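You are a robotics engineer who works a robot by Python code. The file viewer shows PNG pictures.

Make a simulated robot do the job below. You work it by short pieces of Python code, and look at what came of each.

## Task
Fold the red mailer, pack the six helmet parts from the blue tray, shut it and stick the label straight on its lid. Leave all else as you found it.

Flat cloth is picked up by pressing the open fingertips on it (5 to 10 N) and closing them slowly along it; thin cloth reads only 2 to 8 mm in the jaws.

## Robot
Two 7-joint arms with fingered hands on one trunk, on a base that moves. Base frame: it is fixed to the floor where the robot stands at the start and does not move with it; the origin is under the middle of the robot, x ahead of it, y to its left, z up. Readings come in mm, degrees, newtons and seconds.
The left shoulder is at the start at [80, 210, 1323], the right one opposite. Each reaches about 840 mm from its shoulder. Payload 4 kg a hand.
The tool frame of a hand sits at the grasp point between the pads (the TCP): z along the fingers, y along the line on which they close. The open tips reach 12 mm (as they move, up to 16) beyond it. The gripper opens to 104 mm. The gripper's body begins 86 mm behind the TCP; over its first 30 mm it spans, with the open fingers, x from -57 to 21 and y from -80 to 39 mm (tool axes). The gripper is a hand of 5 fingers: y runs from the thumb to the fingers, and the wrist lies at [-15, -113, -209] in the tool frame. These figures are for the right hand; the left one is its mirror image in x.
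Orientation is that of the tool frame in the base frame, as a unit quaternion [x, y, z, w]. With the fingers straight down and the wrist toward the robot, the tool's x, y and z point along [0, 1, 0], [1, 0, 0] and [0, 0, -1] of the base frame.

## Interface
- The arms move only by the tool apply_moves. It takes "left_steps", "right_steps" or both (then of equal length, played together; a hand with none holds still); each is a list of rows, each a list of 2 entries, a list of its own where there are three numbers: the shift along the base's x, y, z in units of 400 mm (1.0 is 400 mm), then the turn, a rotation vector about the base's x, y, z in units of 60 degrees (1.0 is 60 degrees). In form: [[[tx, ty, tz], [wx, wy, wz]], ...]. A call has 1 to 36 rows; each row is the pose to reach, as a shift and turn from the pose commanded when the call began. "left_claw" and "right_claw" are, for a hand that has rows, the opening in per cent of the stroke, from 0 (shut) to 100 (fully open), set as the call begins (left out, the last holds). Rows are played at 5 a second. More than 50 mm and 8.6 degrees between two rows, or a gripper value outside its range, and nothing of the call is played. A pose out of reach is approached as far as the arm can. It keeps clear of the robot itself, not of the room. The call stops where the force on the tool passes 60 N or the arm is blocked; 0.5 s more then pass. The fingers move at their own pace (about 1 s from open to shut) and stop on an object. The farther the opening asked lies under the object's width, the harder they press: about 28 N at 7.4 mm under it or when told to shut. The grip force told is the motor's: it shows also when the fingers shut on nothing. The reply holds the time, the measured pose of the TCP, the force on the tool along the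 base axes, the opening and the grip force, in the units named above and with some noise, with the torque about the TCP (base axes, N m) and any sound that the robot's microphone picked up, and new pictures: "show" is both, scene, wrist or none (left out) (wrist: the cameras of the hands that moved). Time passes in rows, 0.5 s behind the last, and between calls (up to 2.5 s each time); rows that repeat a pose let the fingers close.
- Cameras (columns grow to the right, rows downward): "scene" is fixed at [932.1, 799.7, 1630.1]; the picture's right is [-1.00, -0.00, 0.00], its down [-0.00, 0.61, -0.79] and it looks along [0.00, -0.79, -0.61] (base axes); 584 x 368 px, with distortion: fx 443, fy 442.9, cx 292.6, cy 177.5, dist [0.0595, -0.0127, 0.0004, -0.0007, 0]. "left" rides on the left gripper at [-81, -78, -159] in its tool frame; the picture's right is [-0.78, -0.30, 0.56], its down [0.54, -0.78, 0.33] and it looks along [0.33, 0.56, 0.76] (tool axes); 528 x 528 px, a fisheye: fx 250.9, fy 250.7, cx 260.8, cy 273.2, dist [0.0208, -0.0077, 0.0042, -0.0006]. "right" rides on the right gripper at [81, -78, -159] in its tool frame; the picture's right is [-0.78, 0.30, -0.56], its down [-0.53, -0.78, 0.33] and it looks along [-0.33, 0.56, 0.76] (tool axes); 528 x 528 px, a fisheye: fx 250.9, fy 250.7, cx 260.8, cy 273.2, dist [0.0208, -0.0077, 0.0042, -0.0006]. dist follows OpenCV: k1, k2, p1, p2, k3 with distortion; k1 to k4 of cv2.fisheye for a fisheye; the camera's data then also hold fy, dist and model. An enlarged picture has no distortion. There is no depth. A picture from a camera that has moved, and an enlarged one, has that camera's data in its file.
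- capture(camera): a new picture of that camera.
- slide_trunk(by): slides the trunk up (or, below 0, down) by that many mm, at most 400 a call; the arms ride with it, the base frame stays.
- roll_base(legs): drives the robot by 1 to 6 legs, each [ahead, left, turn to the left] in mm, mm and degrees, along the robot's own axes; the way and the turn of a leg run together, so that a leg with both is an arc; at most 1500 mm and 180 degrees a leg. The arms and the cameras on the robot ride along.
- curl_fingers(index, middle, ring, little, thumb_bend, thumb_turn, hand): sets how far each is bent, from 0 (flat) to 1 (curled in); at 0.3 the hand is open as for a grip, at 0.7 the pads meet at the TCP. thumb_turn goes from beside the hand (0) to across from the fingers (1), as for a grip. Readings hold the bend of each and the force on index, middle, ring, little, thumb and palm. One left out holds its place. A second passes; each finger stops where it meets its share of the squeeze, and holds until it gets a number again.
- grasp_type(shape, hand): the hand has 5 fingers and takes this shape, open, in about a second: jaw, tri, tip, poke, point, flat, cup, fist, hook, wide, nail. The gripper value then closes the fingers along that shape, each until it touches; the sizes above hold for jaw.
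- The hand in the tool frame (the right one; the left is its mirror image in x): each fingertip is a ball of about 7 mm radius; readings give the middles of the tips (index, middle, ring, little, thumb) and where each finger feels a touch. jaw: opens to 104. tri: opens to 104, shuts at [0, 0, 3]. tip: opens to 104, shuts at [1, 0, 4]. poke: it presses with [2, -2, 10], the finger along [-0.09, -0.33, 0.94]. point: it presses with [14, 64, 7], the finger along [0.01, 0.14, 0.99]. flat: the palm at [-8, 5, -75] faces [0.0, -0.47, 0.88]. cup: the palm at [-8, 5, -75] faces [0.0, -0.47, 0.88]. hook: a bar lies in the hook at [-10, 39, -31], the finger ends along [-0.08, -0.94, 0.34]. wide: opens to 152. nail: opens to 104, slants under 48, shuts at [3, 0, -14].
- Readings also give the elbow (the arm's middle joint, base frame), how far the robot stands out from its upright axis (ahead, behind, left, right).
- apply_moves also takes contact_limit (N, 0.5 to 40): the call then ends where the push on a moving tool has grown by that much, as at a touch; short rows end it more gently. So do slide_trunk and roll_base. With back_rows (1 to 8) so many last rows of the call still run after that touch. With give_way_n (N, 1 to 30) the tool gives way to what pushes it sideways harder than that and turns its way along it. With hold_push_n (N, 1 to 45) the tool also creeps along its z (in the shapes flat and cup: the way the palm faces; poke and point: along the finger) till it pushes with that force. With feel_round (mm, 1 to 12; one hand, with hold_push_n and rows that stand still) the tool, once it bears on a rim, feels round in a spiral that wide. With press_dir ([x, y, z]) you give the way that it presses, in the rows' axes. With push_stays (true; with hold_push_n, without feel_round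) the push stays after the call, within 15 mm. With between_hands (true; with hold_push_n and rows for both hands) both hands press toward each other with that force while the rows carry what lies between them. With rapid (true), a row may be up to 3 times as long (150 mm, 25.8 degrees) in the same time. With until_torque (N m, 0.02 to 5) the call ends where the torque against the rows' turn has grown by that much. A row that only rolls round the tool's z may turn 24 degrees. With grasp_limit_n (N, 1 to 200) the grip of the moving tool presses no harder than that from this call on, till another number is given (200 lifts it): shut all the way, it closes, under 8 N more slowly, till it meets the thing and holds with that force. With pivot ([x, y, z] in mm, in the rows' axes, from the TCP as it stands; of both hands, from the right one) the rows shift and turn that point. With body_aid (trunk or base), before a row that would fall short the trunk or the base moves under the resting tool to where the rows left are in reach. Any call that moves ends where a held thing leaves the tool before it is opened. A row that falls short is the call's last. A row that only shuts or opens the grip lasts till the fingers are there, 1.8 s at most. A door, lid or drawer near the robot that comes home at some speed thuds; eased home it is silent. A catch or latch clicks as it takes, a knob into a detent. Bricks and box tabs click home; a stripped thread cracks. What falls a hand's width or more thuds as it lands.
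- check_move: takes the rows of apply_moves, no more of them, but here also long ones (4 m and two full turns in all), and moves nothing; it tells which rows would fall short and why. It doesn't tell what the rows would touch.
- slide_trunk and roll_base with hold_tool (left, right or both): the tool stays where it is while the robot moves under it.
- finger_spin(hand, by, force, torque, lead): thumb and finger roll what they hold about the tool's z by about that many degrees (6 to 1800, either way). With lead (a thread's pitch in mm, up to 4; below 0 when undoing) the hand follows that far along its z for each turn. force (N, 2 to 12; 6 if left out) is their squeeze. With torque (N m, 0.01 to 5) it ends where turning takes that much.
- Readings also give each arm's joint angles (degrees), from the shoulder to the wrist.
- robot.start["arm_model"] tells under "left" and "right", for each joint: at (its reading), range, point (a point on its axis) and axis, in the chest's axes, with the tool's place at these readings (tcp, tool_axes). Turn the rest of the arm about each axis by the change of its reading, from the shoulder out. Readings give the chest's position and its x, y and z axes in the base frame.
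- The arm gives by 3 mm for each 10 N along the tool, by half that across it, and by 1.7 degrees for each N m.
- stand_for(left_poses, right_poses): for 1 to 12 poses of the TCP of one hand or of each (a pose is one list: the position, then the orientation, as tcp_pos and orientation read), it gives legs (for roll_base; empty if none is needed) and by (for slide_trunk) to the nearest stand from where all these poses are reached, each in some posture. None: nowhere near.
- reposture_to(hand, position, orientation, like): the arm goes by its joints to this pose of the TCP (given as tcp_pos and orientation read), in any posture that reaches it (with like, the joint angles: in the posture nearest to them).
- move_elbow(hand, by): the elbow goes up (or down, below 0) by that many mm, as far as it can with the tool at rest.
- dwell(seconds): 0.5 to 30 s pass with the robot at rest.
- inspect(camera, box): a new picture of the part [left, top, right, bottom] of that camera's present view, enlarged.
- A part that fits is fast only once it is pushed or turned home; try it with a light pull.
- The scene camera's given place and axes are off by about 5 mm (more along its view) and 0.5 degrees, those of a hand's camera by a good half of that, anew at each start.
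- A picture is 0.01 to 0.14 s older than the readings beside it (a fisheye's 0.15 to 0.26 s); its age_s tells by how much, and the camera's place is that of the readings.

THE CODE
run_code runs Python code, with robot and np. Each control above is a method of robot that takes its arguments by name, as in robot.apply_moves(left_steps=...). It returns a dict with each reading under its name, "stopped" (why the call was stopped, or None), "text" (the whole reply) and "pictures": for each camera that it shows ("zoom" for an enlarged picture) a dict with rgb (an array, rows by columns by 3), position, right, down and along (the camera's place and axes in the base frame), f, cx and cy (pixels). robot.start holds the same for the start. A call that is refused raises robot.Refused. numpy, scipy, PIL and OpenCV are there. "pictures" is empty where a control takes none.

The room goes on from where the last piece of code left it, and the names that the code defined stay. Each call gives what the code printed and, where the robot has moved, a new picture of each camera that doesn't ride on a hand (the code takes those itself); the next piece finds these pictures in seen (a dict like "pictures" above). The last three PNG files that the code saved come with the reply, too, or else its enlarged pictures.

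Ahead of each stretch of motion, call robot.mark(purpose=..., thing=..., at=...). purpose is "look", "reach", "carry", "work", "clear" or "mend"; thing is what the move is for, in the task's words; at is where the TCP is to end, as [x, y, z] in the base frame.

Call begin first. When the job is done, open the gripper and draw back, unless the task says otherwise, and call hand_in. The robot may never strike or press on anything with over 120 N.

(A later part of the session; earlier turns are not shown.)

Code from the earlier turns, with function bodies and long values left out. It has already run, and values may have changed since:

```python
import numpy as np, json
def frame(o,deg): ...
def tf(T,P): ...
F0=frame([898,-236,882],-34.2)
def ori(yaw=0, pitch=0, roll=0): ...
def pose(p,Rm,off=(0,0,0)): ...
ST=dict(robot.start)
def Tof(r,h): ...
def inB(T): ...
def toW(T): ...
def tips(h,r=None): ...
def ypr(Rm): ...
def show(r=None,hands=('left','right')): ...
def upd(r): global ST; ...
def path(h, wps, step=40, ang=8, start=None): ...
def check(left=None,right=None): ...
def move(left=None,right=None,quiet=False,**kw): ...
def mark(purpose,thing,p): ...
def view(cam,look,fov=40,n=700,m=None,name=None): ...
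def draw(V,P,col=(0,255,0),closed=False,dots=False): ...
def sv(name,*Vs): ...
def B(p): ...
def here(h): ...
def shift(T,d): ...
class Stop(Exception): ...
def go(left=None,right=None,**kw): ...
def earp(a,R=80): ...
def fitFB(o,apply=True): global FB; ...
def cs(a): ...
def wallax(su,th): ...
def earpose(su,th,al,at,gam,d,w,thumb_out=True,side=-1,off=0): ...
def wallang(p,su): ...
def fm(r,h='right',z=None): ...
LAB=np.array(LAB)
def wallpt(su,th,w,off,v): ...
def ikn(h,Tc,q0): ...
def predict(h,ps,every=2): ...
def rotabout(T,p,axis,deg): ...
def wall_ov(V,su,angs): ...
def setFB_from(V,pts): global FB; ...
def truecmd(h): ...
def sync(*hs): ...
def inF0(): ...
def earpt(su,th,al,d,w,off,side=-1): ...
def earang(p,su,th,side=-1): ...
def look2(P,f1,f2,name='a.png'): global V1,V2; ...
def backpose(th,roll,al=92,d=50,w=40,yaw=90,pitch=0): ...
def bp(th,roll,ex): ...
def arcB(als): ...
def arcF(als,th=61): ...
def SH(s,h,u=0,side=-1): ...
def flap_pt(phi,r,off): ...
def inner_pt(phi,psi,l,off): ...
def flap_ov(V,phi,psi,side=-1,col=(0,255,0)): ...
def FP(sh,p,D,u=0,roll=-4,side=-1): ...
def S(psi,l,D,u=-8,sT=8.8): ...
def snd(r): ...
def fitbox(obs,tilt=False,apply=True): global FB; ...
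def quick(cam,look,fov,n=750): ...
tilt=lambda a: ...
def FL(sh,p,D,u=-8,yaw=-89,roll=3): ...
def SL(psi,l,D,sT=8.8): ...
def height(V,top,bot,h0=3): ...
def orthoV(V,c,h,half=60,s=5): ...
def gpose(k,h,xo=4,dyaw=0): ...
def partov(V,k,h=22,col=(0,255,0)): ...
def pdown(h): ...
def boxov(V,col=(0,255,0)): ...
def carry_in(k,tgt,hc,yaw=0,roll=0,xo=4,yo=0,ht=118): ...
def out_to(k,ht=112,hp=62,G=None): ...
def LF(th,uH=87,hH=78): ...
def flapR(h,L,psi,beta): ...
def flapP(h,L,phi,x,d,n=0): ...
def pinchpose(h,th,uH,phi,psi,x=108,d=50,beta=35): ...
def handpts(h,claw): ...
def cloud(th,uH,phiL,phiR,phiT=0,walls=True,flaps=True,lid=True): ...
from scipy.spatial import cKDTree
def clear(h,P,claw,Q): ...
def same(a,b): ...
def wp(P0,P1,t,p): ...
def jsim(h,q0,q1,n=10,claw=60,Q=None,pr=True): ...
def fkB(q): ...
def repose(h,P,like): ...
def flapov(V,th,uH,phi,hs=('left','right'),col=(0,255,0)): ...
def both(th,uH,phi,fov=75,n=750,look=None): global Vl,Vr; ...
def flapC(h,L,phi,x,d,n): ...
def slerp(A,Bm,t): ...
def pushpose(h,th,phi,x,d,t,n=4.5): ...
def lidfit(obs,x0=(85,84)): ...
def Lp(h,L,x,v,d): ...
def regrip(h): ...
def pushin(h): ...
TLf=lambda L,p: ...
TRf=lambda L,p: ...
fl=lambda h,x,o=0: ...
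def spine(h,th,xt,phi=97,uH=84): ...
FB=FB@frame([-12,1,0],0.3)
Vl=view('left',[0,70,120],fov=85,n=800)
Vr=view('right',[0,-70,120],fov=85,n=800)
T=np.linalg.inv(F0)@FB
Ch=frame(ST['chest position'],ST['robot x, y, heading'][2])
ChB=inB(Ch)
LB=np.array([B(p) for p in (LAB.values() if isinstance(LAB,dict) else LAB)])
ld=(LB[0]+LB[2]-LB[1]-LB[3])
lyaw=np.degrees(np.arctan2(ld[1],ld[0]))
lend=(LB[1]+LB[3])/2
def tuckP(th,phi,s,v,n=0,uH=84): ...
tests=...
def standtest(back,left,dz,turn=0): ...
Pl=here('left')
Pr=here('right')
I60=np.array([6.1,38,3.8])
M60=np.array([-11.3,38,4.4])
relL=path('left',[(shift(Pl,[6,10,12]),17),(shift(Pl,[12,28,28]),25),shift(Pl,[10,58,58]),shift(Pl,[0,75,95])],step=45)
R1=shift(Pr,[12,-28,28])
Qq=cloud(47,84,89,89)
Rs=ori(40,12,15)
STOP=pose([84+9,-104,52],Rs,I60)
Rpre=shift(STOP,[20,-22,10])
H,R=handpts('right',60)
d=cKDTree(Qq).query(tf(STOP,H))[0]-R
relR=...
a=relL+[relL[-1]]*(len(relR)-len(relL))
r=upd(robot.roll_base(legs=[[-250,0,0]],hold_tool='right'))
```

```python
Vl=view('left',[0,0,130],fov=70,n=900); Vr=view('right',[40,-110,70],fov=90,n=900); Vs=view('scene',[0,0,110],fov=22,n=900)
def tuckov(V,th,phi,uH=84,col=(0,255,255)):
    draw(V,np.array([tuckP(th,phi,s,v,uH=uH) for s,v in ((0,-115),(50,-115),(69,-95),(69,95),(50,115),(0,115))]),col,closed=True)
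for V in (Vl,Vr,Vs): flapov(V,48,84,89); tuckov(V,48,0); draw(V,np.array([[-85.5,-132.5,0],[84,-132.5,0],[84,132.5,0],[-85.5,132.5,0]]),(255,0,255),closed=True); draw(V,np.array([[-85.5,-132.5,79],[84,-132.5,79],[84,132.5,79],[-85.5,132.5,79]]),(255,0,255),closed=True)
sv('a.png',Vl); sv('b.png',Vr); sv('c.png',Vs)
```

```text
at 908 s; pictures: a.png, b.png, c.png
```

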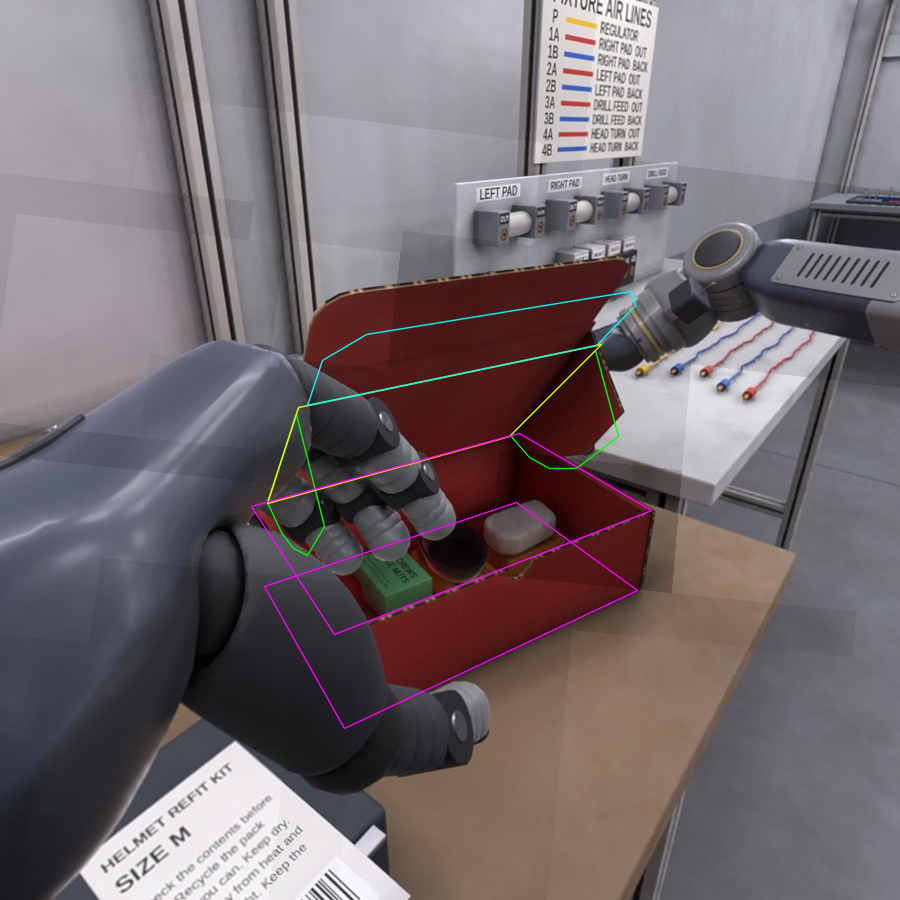

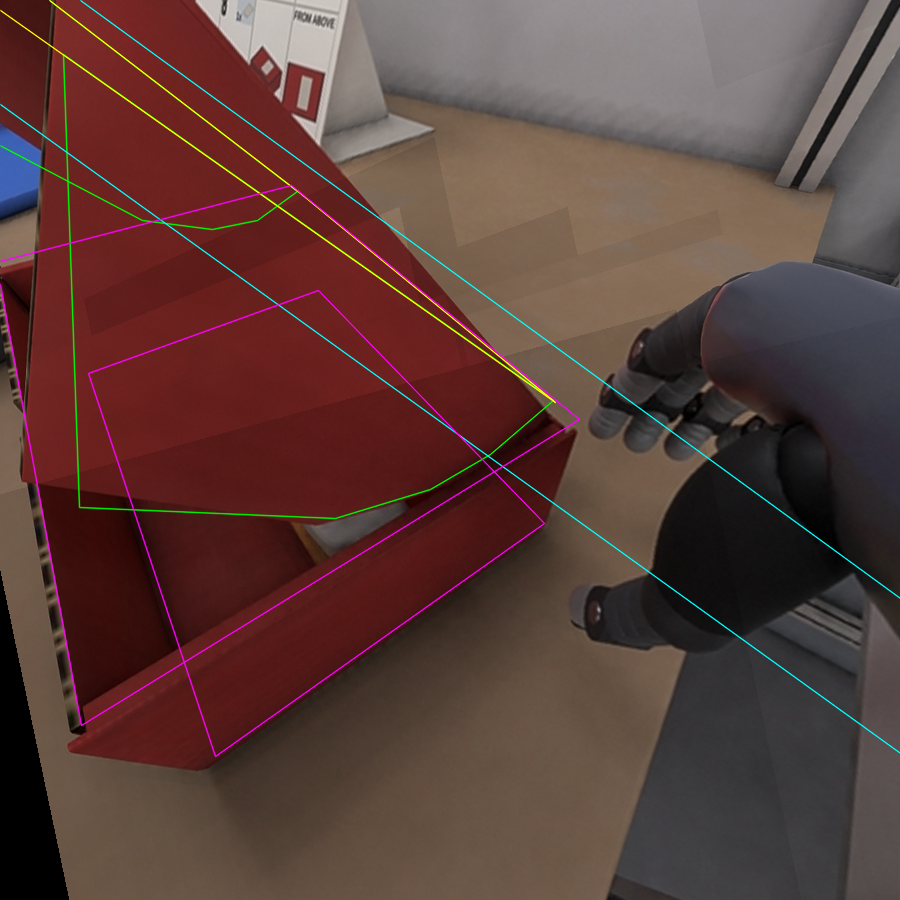

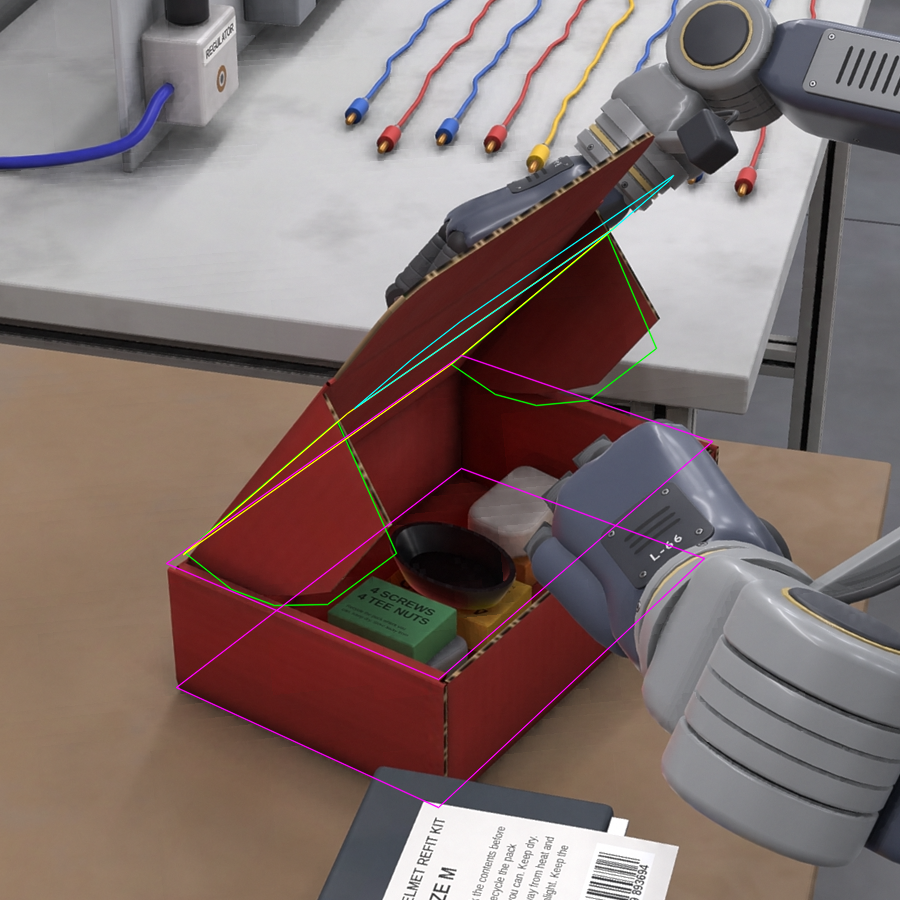

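```python
fitbox([(Vl,(-85.5,-132.5,0),(641,591)),(Vl,(-89,-132.5,79),(654,510)),(Vr,(-85.5,-132.5,0),(203,771)),(Vr,(84,-132.5,0),(547,526)),(Vs,(84,132.5,0),(177,683)),(Vs,(-89,132.5,79),(446,684))])
x=lidfit([(Vs,TLf,(329,383)),(Vs,TRf,(598,212)),(Vs,fl('left',132.5),(391,525)),(Vs,fl('right',132.5),(658,319)),(Vl,TRf,(594,331)),(Vl,fl('right',132.5),(623,411)),(Vr,fl('right',132.5),(22,480)),
   (Vl,lambda L,p:tf(L,np.array([233,-95,0.])),(618,259)),(Vs,lambda L,p:tf(L,np.array([233,-95,0.])),(648,134))],(55,84,88,88))
TH0,UH=x[0],x[1]; VT=-68
def tpinch(th,phi,pitch,s=54,uH=None): return pose(tuckP(th,phi,s,VT,uH=UH if uH is None else uH),ori(0,pitch,0),[0,0,3.5])
p0=90-TH0
TPRE=tpinch(TH0,0,p0,s=92); TPIN=tpinch(TH0,0,p0)
P0=here('left')
aL=path('left',[wp(P0,TPRE,.55,[-175,20,275]),wp(P0,TPRE,.92,TPRE[:3,3]+[-24,10,16]),TPRE],step=45)
phis=np.linspace(0,88,13)[1:]
TF_=[tpinch(TH0-4*min(1,ph/30),ph,p0+np.interp(ph,[0,24,88],[0,28,87-p0])) for ph in phis]
print(len(aL),TPRE[:3,3].round(0),TF_[-1][:3,3].round(0))
Qq=cloud(TH0,UH,88,88); print([clear('left',P,36,Qq) for P in aL])
predict('left',aL+[TPIN]+TF_,3); r=check(left=aL+[TPIN]+TF_)
for P,ph in list(zip(TF_,phis))[-3:]:
    H,R=handpts('left',0); Wp=tf(P,H); print(ph,[(int(k),Wp[k].round(0).tolist(),R[k]) for k in (Wp[:,2]-R).argsort()[:3]])
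print([ (np.linalg.inv(FB)@F0@np.array([-364-0.172*v,v,0,1]))[:2].round(0) for v in (-200,-100,0,100,200)])
```

```text
fit [-1.5 -2.  -0.5] res [-0.   0.6  3.   2.4  2.8 -3.2 -1.6  1.9  1.5  0.6 -0.2 -1.7]
[54.5 81.4 88.3 85.1] [-0.5 -0.1  4.1 -6.9 -0.9 -1.3  1.1 -0.5  2.4 -4.6  1.   3.6  2.7 -1.2 -0.   1.7  0.5  1.3 -1.1]
8 [-69. -68. 289.] [-69. -68. 172.]
[(121.0, 21, 213.0), (102.0, 21, 227.0), (96.0, 20, 240.0), (86.0, 12, 253.0), (64.0, 12, 263.0), (48.0, 6, 272.0), (44.0, 6, 282.0), (27.0, 0, 265.0)]
2 [-78.   6.  66. 132.  25. -73.  -4.] elbow [-562.  152.  149.] wrist [-363.  175.  374.] 0.0
5 [-87.  33.  49. 116. -31. -64.   4.] elbow [-531.   33.  189.] wrist [-324.   21.  407.] 0.0
8 [-83.  39.  46.  92. -52. -48.  19.] elbow [-511.    8.  207.] wrist [-261.  -53.  363.] 0.0
11 [ -92.   18.   46.   88. -101.  -32.   82.] elbow [-556.  100.  159.] wrist [-309.  -53.  237.] 0.0
14 [ -87.   13.   38.   80. -126.  -41.  111.] elbow [-554.  128.  153.] wrist [-315.  -53.  174.] 0.0
17 [ -81.   14.   34.   68. -143.  -51.  130.] elbow [-545.  126.  153.] wrist [-306.  -53.  120.] 0.0
20 [ -72.   19.   30.   52. -159.  -64.  144.] elbow [-523.  107.  159.] wrist [-284.  -53.   70.] 0.0
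every row is in reach
left fingertips at the last pose, as now bent (base frame): [[653.0, -229.0, 1079.0], [665.0, -215.0, 1080.0], [674.0, -202.0, 1081.0], [676.0, -181.0, 1083.0], [655.0, -221.0, 1020.0]]
73.33333333333333 [(34, [-299.0, -53.0, 103.0], np.float64(55.0)), (33, [-243.0, -53.0, 138.0], np.float64(42.0)), (35, [-245.0, -149.0, 130.0], np.float64(28.0))]
80.66666666666666 [(34, [-292.0, -53.0, 86.0], np.float64(55.0)), (33, [-237.0, -53.0, 124.0], np.float64(42.0)), (35, [-239.0, -149.0, 116.0], np.float64(28.0))]
88.0 [(34, [-284.0, -53.0, 70.0], np.float64(55.0)), (33, [-231.0, -53.0, 110.0], np.float64(42.0)), (35, [-232.0, -149.0, 102.0], np.float64(28.0))]
[array([-170., -166.]), array([-207.,  -72.]), array([-243.,   23.]), array([-280.,  118.]), array([-316.,  212.])]
at 908 s; pictures: scene
```

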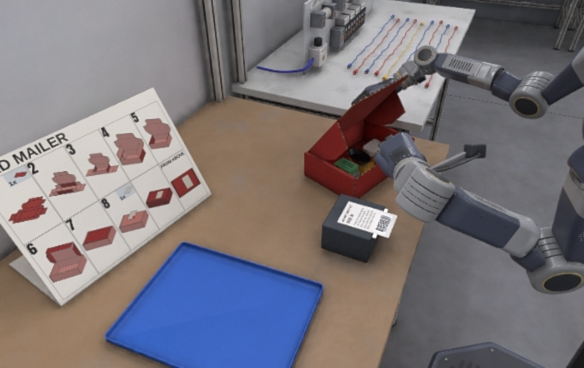

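```python
STOP=pose([84+10.5,-102,52],Rs,I60)
aR=path('right',[(shift(STOP,[12,-2,2]),9),(STOP,4)]); n=len(aL); aR=(aR+[aR[-1]]*n)[:max(n,len(aR))]; aL2=aL+[aL[-1]]*(len(aR)-n)
mark('reach','tuck flap of the lid',TPRE)
r=go(left=aL2,right=aR,left_claw=36)
print(tips('right').round(0),r.get('right_touch'))
```

```text
t 910.9 stopped: None []
  left tcp [-69.3 -71.1 289.2] ypr [ 0.5 35.9  0.6] F [-0.5  0.2 -0.4] gap 38.2 grip 0.2 ff [0.0, 0.1, 0.0, 0.0, 0.0, 0.0] q [-81.5, 38.2, 37.7, 97.7, -52.4, -56.8, 19.9]
  right tcp [  69.7 -130.6   45.5] ypr [40.  12.2 14.8] F [-0.   0.6  0.1] gap 62.8 grip 0.1 ff [0.1, 0.0, 0.0, 0.0, 0.1, 0.0] q [34.6, 38.6, -33.0, 55.4, 62.6, -58.2, -42.1]
[[  96. -102.   50.]
 [ 106. -116.   47.]
 [ 118. -128.   46.]
 [ 128. -141.   54.]
 [  39. -153.   34.]] None
at 911 s; pictures: scene
```

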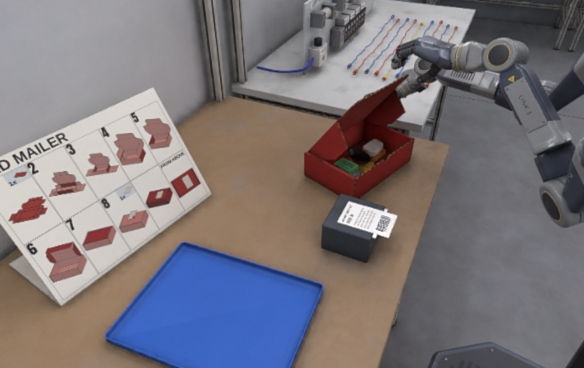

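```python
Vl=view('left',tuckP(TH0,0,30,-60,uH=UH),fov=65,n=750); Vr=view('right',[75,-120,60],fov=55,n=750)
flapov(Vl,TH0,UH,88); tuckov(Vl,TH0,0,UH); draw(Vl,tips('left'),dots=True)
for V in (Vl,Vr): draw(V,np.array([[-85.5,-132.5,0],[84,-132.5,0],[84,132.5,0],[-85.5,132.5,0]]),(255,0,255),closed=True); draw(V,np.array([[-85.5,-132.5,79],[84,-132.5,79],[84,132.5,79],[-85.5,132.5,79]]),(255,0,255),closed=True)
sv('a.png',Vl,Vr)
```

```text
at 911 s; pictures: a.png
```

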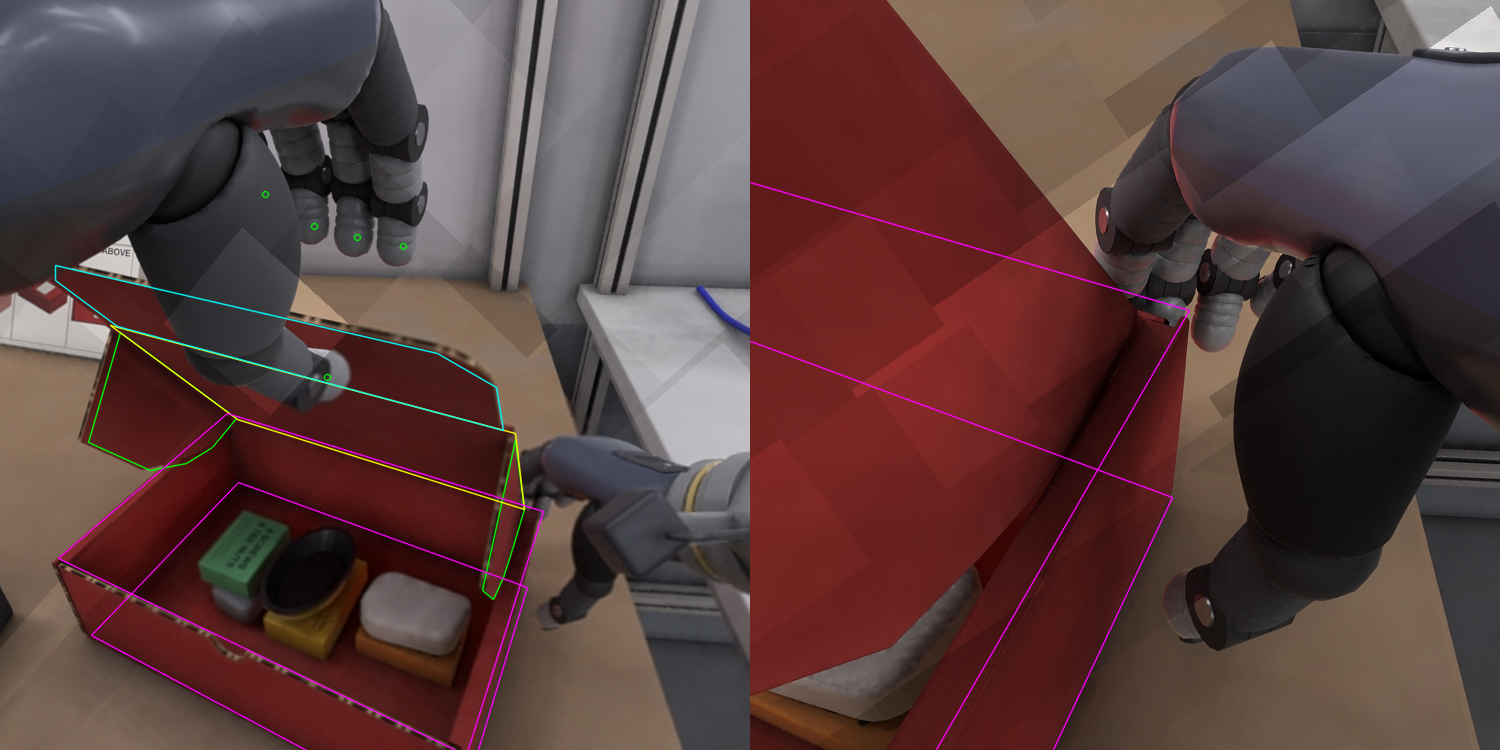

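```python
print('right cam',B(Vr['position']).round(0))
TPIN=tpinch(TH0+0.2,0,p0,s=56)
phis=np.linspace(0,85,13)[1:]
TF_=[tpinch(TH0-2*min(1,ph/30),ph,p0+np.interp(ph,[0,21,85],[0,26,87-p0]),s=56) for ph in phis]
mark('reach','tuck flap of the lid',TPIN)
r=go(left=path('left',[TPIN],step=19))
r=go(left=[TPIN],left_claw=0,grasp_limit_n=16)
print(r.get('left_touch'))
mark('work','tuck flap of the lid',TF_[-1])
r=go(left=path('left',TF_[:6],ang=8.5)); show(r,['right']); print(r.get('left_touch'),r.get('right_touch'))
Vs=view('scene',[0,-20,140],fov=22,n=800); flapov(Vs,TH0-2,UH,88); tuckov(Vs,TH0-2,phis[5],UH); boxov(Vs,(255,0,255)); sv('a.png',Vs)
Vl=view('left',tuckP(TH0-2,phis[5],20,-60,uH=UH),fov=70,n=750); flapov(Vl,TH0-2,UH,88); tuckov(Vl,TH0-2,phis[5],UH); boxov(Vl,(255,0,255)); sv('b.png',Vl)
```

```text
right cam [ -38. -170.  192.]
t 912.4 stopped: None []
  left tcp [-49.2 -71.1 259.6] ypr [ 0.5 36.1  0.6] F [0.2 0.6 0.8] gap 38.2 grip 0.0 ff [0.0, 0.1, 0.0, 0.0, 0.0, 0.0] q [-80.0, 37.2, 39.6, 92.5, -52.7, -51.1, 23.1]
t 914.9 stopped: None []
  left tcp [-50.1 -71.1 259.6] ypr [ 0.4 35.8  0.7] F [ 1.1 -0.3  0.4] gap 0.0 grip 16.4 ff [9.8, 2.8, 0.9, 2.4, 15.0, 0.0] q [-79.9, 37.1, 39.6, 92.5, -52.6, -51.1, 22.9]
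[[-7.9, -0.8, 4.8], [9.9, -1.2, 3.2], [27.3, -0.8, -0.2], [42.0, -1.9, -9.8], [-1.1, -4.4, 2.0]]
!! off left 4.2 1.5
t 917.2 stopped: None []
  left tcp [-80.5 -67.7 221.3] ypr [ 0.9 70.9  0.8] F [-5.9  0.7  5.5] gap 0.0 grip 16.1 ff [9.9, 2.0, 1.7, 6.4, 17.8, 0.0] q [-80.0, 12.6, 28.3, 81.3, -120.4, -42.7, 106.1]
t 917.2 stopped: None []
  right tcp [  70.4 -131.4   45. ] ypr [39.8 12.2 14.7] F [ 3.8 -1.2 -0.8] gap 63.9 grip 0.0 ff [3.3, 0.0, 0.0, 0.1, 0.0, 0.0] q [34.5, 38.7, -32.9, 55.1, 62.6, -58.0, -42.1]
[[-7.9, -0.8, 3.3], [10.4, -0.4, 1.6], [27.9, -1.4, -1.1], [41.6, 0.8, -11.0], [-1.2, -4.2, 3.3]] [[7.7, 36.9, 4.3], None, None, None, None]
at 917 s; pictures: scene, a.png, b.png
```

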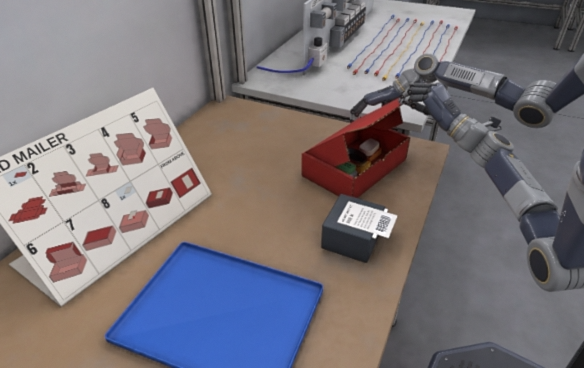

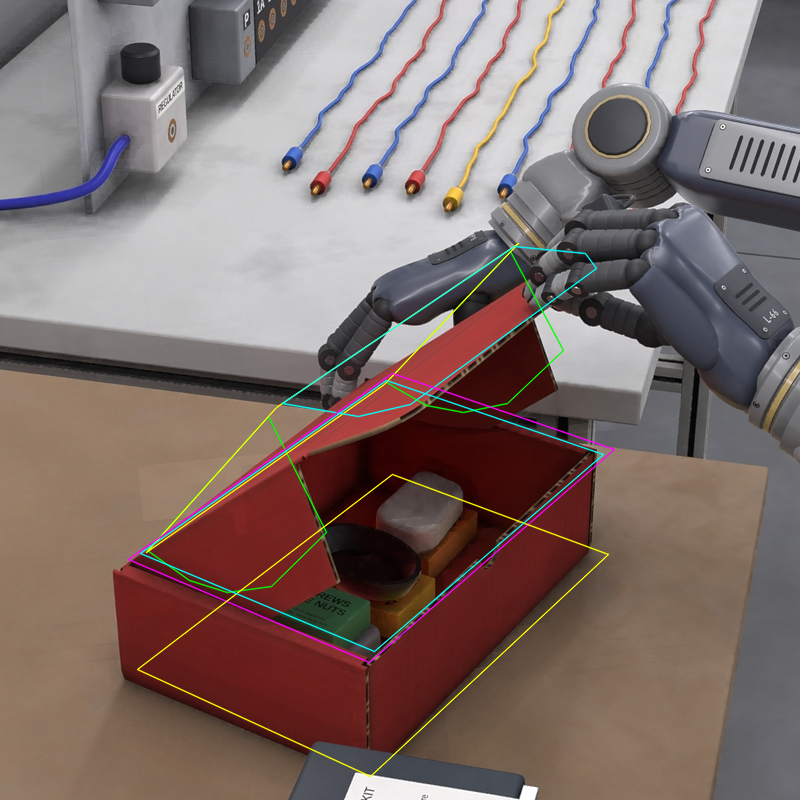

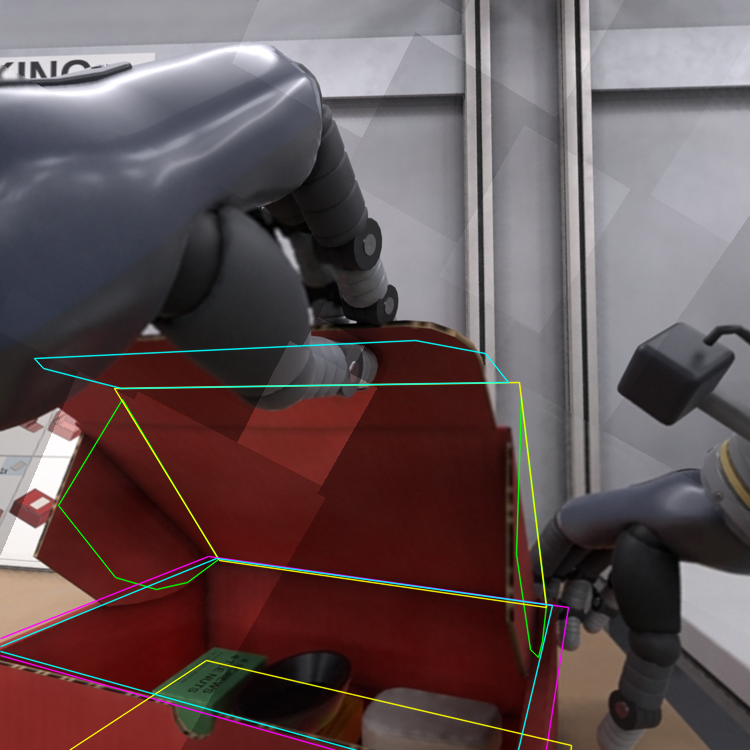

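```python
Vr=view('right',[40,-100,70],fov=95,n=800); sv('a.png',Vr)
fitbox([(Vs,(84,132.5,0),(123,677)),(Vs,(-89,132.5,79),(367,664)),(Vs,(-89,-132.5,79),(594,449)),(Vs,(-85.5,-132.5,0),(590,545)),(Vs,(84,132.5,79),(114,570))])
def tk(s,v): return lambda L,p:tf(L,np.array([164+s*np.cos(np.radians(p[2])),v,s*np.sin(np.radians(p[2]))]))
x=lidfit([(Vs,TLf,(300,458)),(Vs,fl('left',132.5),(340,581)),(Vs,fl('right',132.5),(556,390)),(Vl,TRf,(511,428)),(Vl,fl('left',132.5),(37,555)),(Vl,tk(69,-95),(432,324)),(Vs,tk(69,95),(385,430))],(45,86,88,88,20))
piv=tf(inB(Tof(ST,'left')),np.array([0,-2,3.5])); print(piv.round(1),tf(np.linalg.inv(LF(x[0],x[1])),piv).round(1)); print(tips('right').round(0)); show()
for V in (Vs,Vl): V.pop('ov',None); flapov(V,x[0],x[1],88); tuckov(V,x[0],x[4],x[1]); boxov(V,(255,0,255))
sv('b.png',Vs); sv('c.png',Vl)
```

```text
fit [7.9 7.  2.7] res [-0.1  0.4  0.8  0.7  1.9 -2.  -2.4  2.4 -0.3 -1.7]
[41.2 84.5 87.6 84.8  8.6] [ -1.1   0.   -5.7   0.2  -3.2  -2.8  -1.5   2.4   3.8   1.   -7.8   2.8  17.5 -12.8  -0.1]
[-89.1 -70.5 218.3] [223.  -70.5   9. ]
[[  87. -113.   51.]
 [  93. -128.   46.]
 [ 104. -141.   46.]
 [ 114. -155.   54.]
 [  24. -162.   33.]]
t 917.2 stopped: None []
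  left tcp [-91.8 -70.4 221.3] ypr [-1.8 70.9  0.8] F [-5.9  0.9  5.5] gap 0.0 grip 16.1 ff [9.9, 2.0, 1.7, 6.4, 17.8, 0.0] q [-80.0, 12.6, 28.3, 81.3, -120.4, -42.7, 106.1]
  right tcp [  55.9 -141.2   45. ] ypr [37.1 12.2 14.7] F [ 3.8 -1.4 -0.8] gap 63.9 grip 0.0 ff [3.3, 0.0, 0.0, 0.1, 0.0, 0.0] q [34.5, 38.7, -32.9, 55.1, 62.6, -58.0, -42.1]
at 917 s; pictures: a.png, b.png, c.png
```

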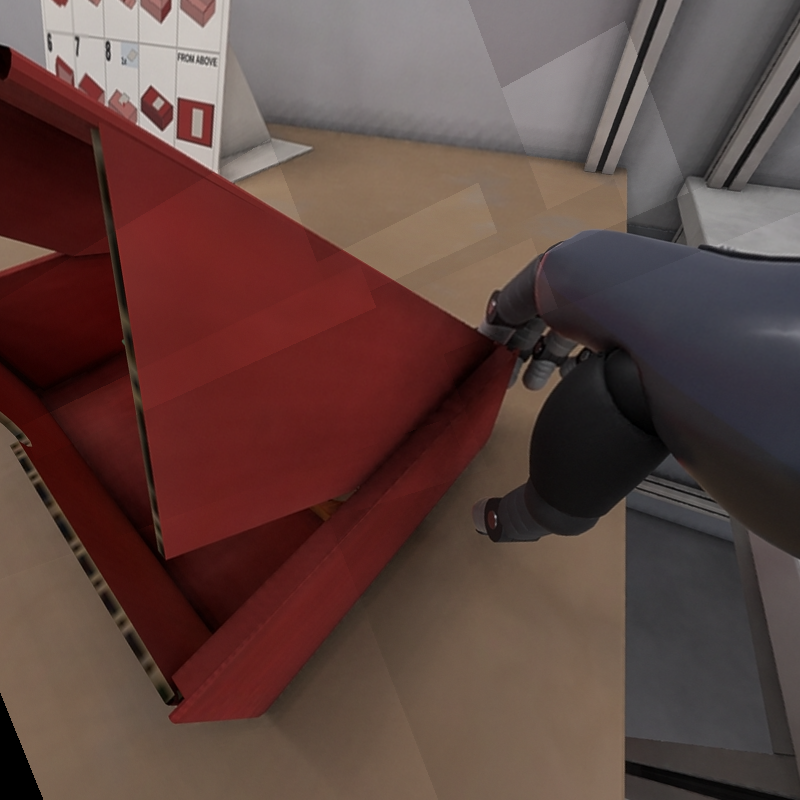

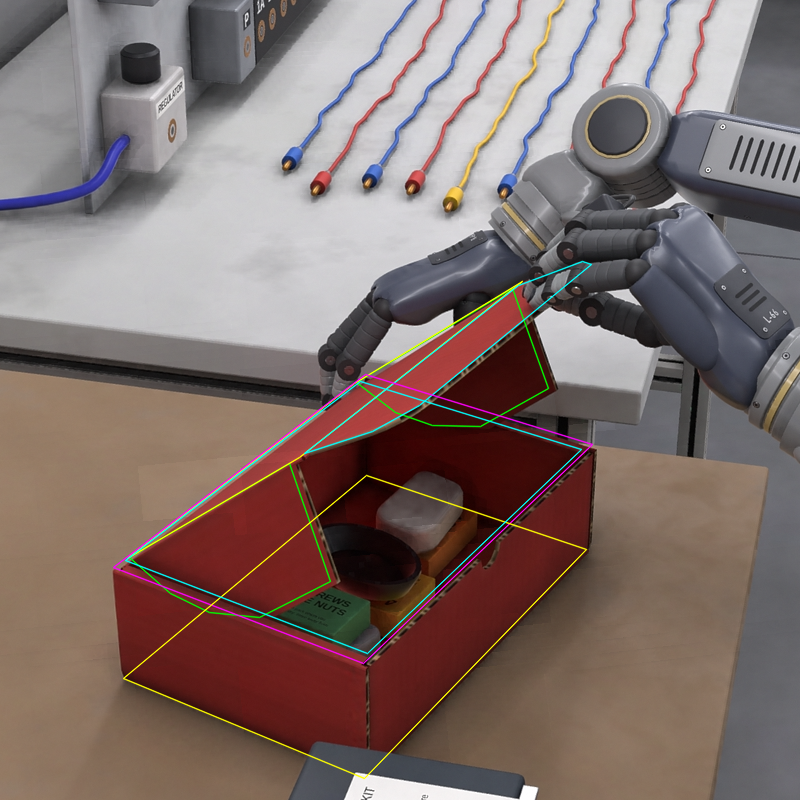

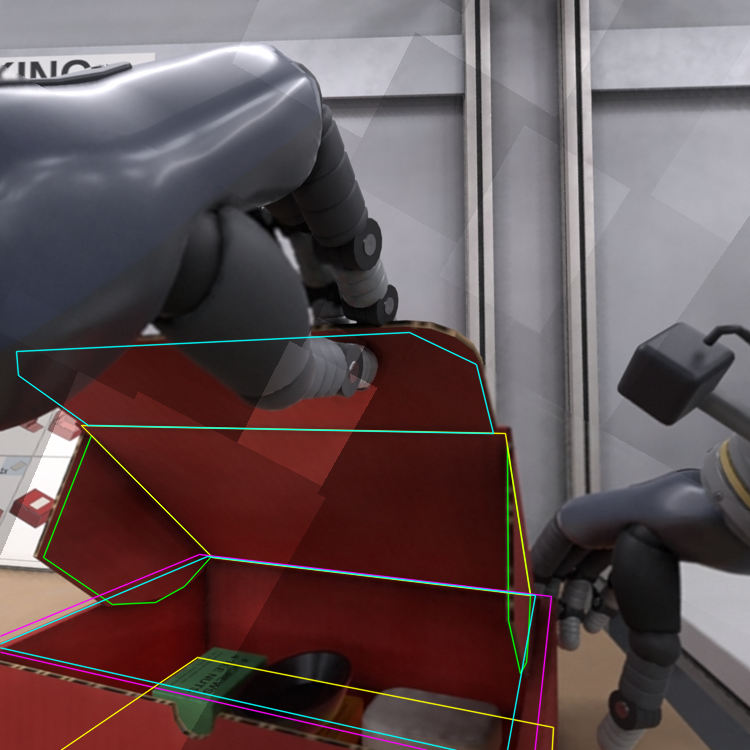

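```python
FB=FB@frame([-3,0,0],0)
cur=tf(here('left'),np.array([0,0,3.5])); VT=cur[1]; YW=ypr(here('left')[:3,:3])[0]
H0=np.array([85,VT,78]); d=cur-H0; r0=np.hypot(d[0],d[2]); g0=np.degrees(np.arctan2(d[2],-d[0])); print(cur.round(1),r0,g0,YW)
def tpol(rr,g,pitch): return pose(H0+rr*np.array([-np.cos(np.radians(g)),0,np.sin(np.radians(g))]),ori(YW,pitch,0),[0,0,3.5])
ps=[tpol(r0-2,g0,77),tpol(r0-6,g0-.3,81),tpol(r0-11,g0-.8,83),tpol(r0-16,g0-1.5,84),tpol(196,g0-2.3,85)]
r=check(left=ps); assert 'every row is in reach' in r['text']
mark('work','tuck flap of the lid',ps[-1])
r=move(left=ps,contact_limit=9); show(r,['right']); print(r.get('left_touch'),r.get('right_touch'))
Vs=view('scene',[0,-20,140],fov=22,n=800); flapov(Vs,50,84,88); tuckov(Vs,50,55,84); boxov(Vs,(255,0,255)); sv('a.png',Vs)
Vl=view('left',tuckP(50,55,20,-60),fov=80,n=750); flapov(Vl,50,84,88); tuckov(Vl,50,55,84); boxov(Vl,(255,0,255)); sv('b.png',Vl)
```

```text
[-81.9 -71.  217.9] 217.76827088499536 39.981415590210446 -2.699435761260791
every row is in reach
left fingertips at the last pose, as now bent (base frame): [[654.0, -231.0, 1079.0], [667.0, -216.0, 1080.0], [676.0, -203.0, 1080.0], [678.0, -185.0, 1082.0], [657.0, -223.0, 1067.0]]
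!! off left 4.1 1.6
t 918.8 stopped: None []
  left tcp [-77.  -71.1 200.5] ypr [-2.  86.4  0. ] F [-6.5  2.8  6. ] gap 0.0 grip 15.5 ff [19.1, 1.8, 1.0, 0.3, 15.9, 0.0] q [-67.8, 16.7, 20.8, 60.5, -149.6, -59.5, 136.3]
t 918.8 stopped: None []
  right tcp [  60.3 -140.7   44.6] ypr [36.8 12.2 14.5] F [ 8.7 -1.1 -1.4] gap 63.5 grip 0.0 ff [8.5, 0.1, 0.1, 0.0, 0.0, 0.1] q [34.4, 38.8, -32.9, 55.1, 62.4, -57.7, -41.6]
[[-10.4, -1.1, 5.5], [10.5, -0.7, 4.8], [26.9, -2.0, -0.2], None, [-1.6, -4.8, 2.1]] [[8.9, 35.4, 4.9], None, None, None, None]
at 919 s; pictures: scene, a.png, b.png
```

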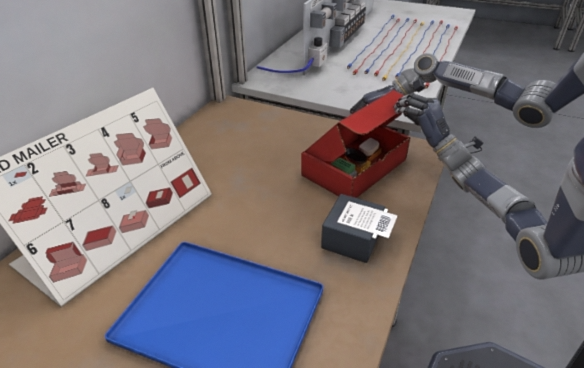

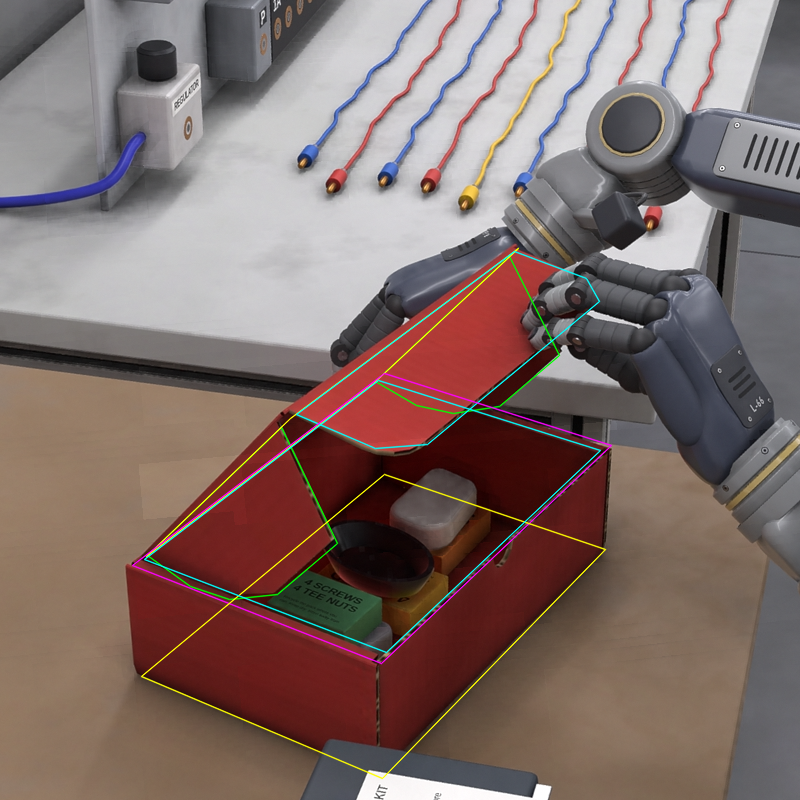

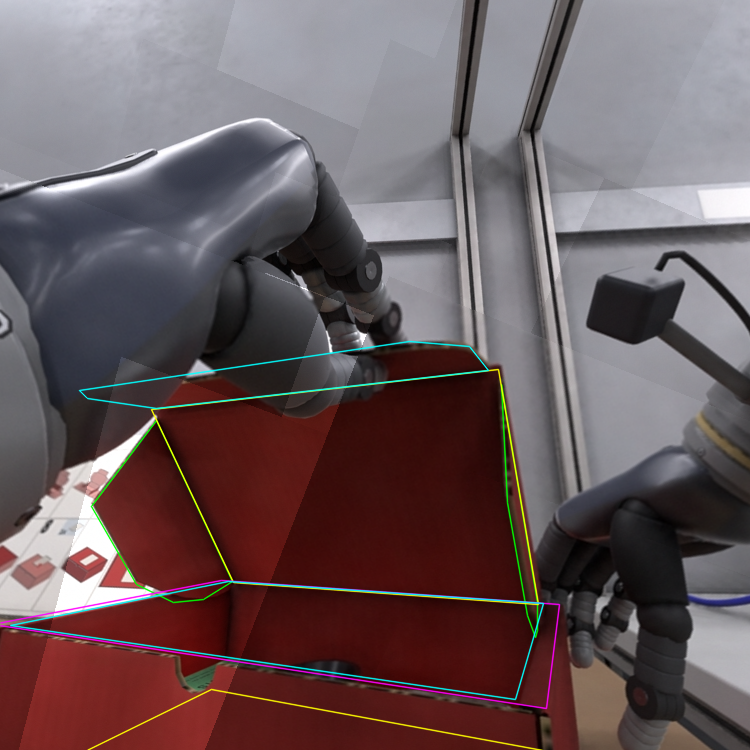

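```python
ps=[tpol(188,35.8,86),tpol(180,34,87),tpol(173,32.3,88),tpol(173,32.3,88)]
back=[tpol(182,34.5,86),tpol(192,37.2,83),tpol(201,40,80)]
r=check(left=ps+back); assert 'every row is in reach' in r['text']
r=go(left=ps); show(r,['right']); print(r.get('left_touch'),r.get('right_touch'))
Vs=view('scene',[0,-20,140],fov=22,n=800); flapov(Vs,51,84,88); tuckov(Vs,51,85,84); boxov(Vs,(255,0,255)); sv('a.png',Vs)
```

```text
every row is in reach
left fingertips at the last pose, as now bent (base frame): [[654.0, -233.0, 1088.0], [668.0, -217.0, 1089.0], [677.0, -203.0, 1090.0], [677.0, -185.0, 1089.0], [657.0, -225.0, 1075.0]]
!! off left 8.8 2.5
t 920.2 stopped: None []
  left tcp [-70.2 -73.1 177. ] ypr [-2.6 90.5 -0.1] F [-9.1  0.1 11.3] gap 0.0 grip 16.0 ff [23.7, 10.0, 2.7, 0.0, 20.4, 0.1] q [-62.0, 21.2, 18.0, 46.7, -157.1, -69.3, 144.8]
t 920.2 stopped: None []
  right tcp [  59.5 -141.    45.8] ypr [37.  12.4 14.5] F [ 7.3  0.5 -0.3] gap 62.7 grip 0.0 ff [7.9, 0.1, 0.1, 0.1, 0.0, 0.0] q [34.3, 38.9, -32.9, 54.9, 62.6, -57.7, -41.8]
[[-4.9, 2.2, 6.2], [14.0, 6.2, 12.4], [30.1, 2.4, 6.0], None, [-0.3, -10.7, -7.4]] [[8.1, 33.9, 3.3], None, None, None, None]
at 920 s; pictures: scene, a.png
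```

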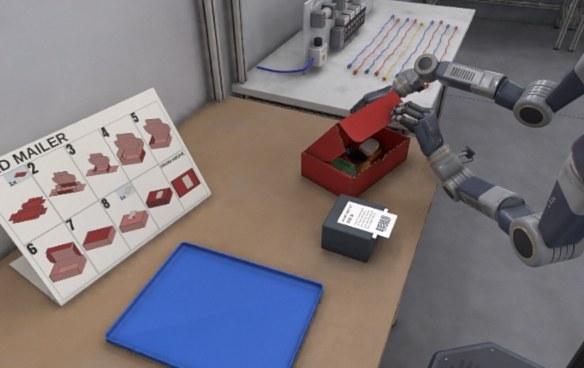

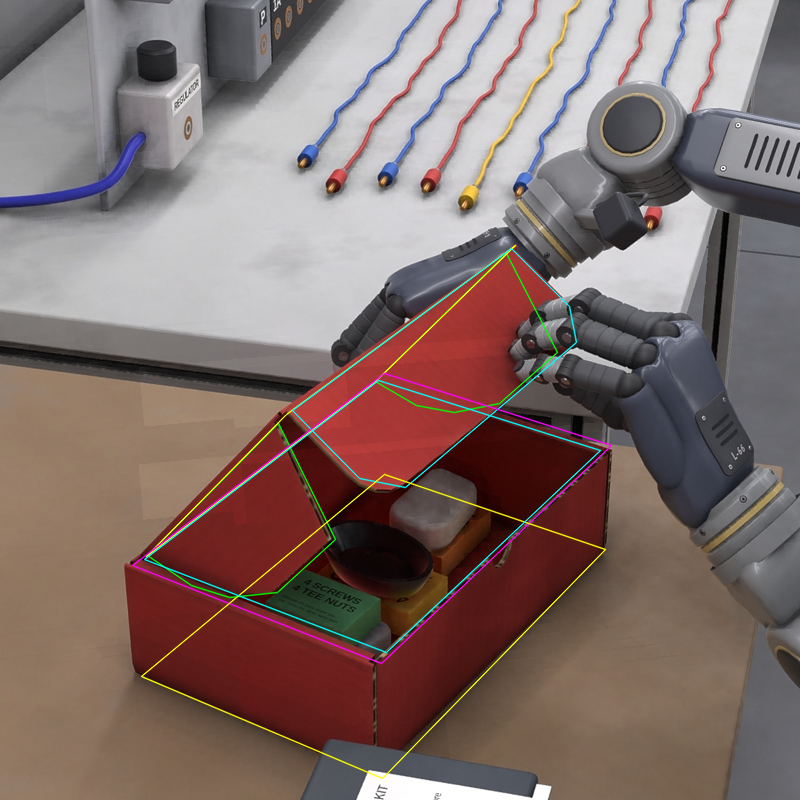

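```python
back=[tpol(183,34.5,86),tpol(194,37.5,83),tpol(203,40,80)]
r=go(left=back); show(r,['right'])
P=back[-1]
out=[P]+[shift(P,[-8,0,1]),shift(P,[-30,0,6])]
Pw=pose(P[:3,3]+[-42,0,22],ori(YW,73,0))
mark('clear','tuck flap of the lid',Pw)
r=move(left=out+[Pw],left_claw=38); show(r,['right'])
```

```text
t 921.3 stopped: None []
  left tcp [-74.5 -72.3 209.4] ypr [-2.1 81.1  0.1] F [-1.5 -0.9  3. ] gap 0.0 grip 15.8 ff [11.8, 2.9, 1.1, 0.1, 13.5, 0.0] q [-64.9, 14.8, 14.5, 67.5, -138.6, -53.0, 127.2]
t 921.3 stopped: None []
  right tcp [  58.8 -142.1   45.7] ypr [37.  12.2 14.7] F [2.3 0.1 1. ] gap 60.7 grip 0.1 ff [2.6, 0.0, 0.0, 0.0, 0.1, 0.0] q [34.5, 38.7, -32.9, 55.3, 62.6, -58.0, -42.0]
t 923.7 stopped: None []
  left tcp [-116.3  -69.9  230.6] ypr [-2.1 73.6  0. ] F [ 0.6 -0.2 -0.4] gap 40.0 grip 0.0 ff [0.1, 0.0, 0.1, 0.0, 0.0, 0.0] q [-73.1, 8.3, 14.7, 84.4, -117.8, -49.4, 105.5]
t 923.7 stopped: None []
  right tcp [  57.6 -140.3   44.1] ypr [37.3 12.2 14.8] F [-0.4 -0.1  0.1] gap 62.6 grip 0.1 ff [0.0, 0.1, 0.0, 0.0, 0.1, 0.1] q [34.6, 38.6, -33.0, 55.2, 62.8, -58.2, -42.3]
at 924 s; pictures: scene
```

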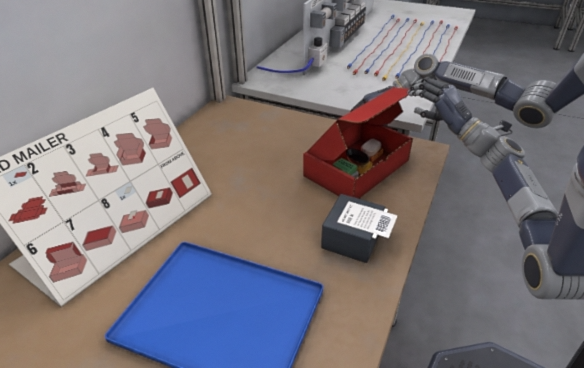

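```python
Vs=view('scene',[0,-20,140],fov=22,n=900); Vl=view('left',[-20,-40,160],fov=85,n=900); Vr=view('right',[20,-100,100],fov=100,n=900)
for V in (Vs,Vl): flapov(V,53,84,88); tuckov(V,53,45,84); boxov(V,(255,0,255))
boxov(Vr,(255,0,255))
sv('a.png',Vs); sv('b.png',Vl); sv('c.png',Vr)
```

```text
at 924 s; pictures: a.png, b.png, c.png
```

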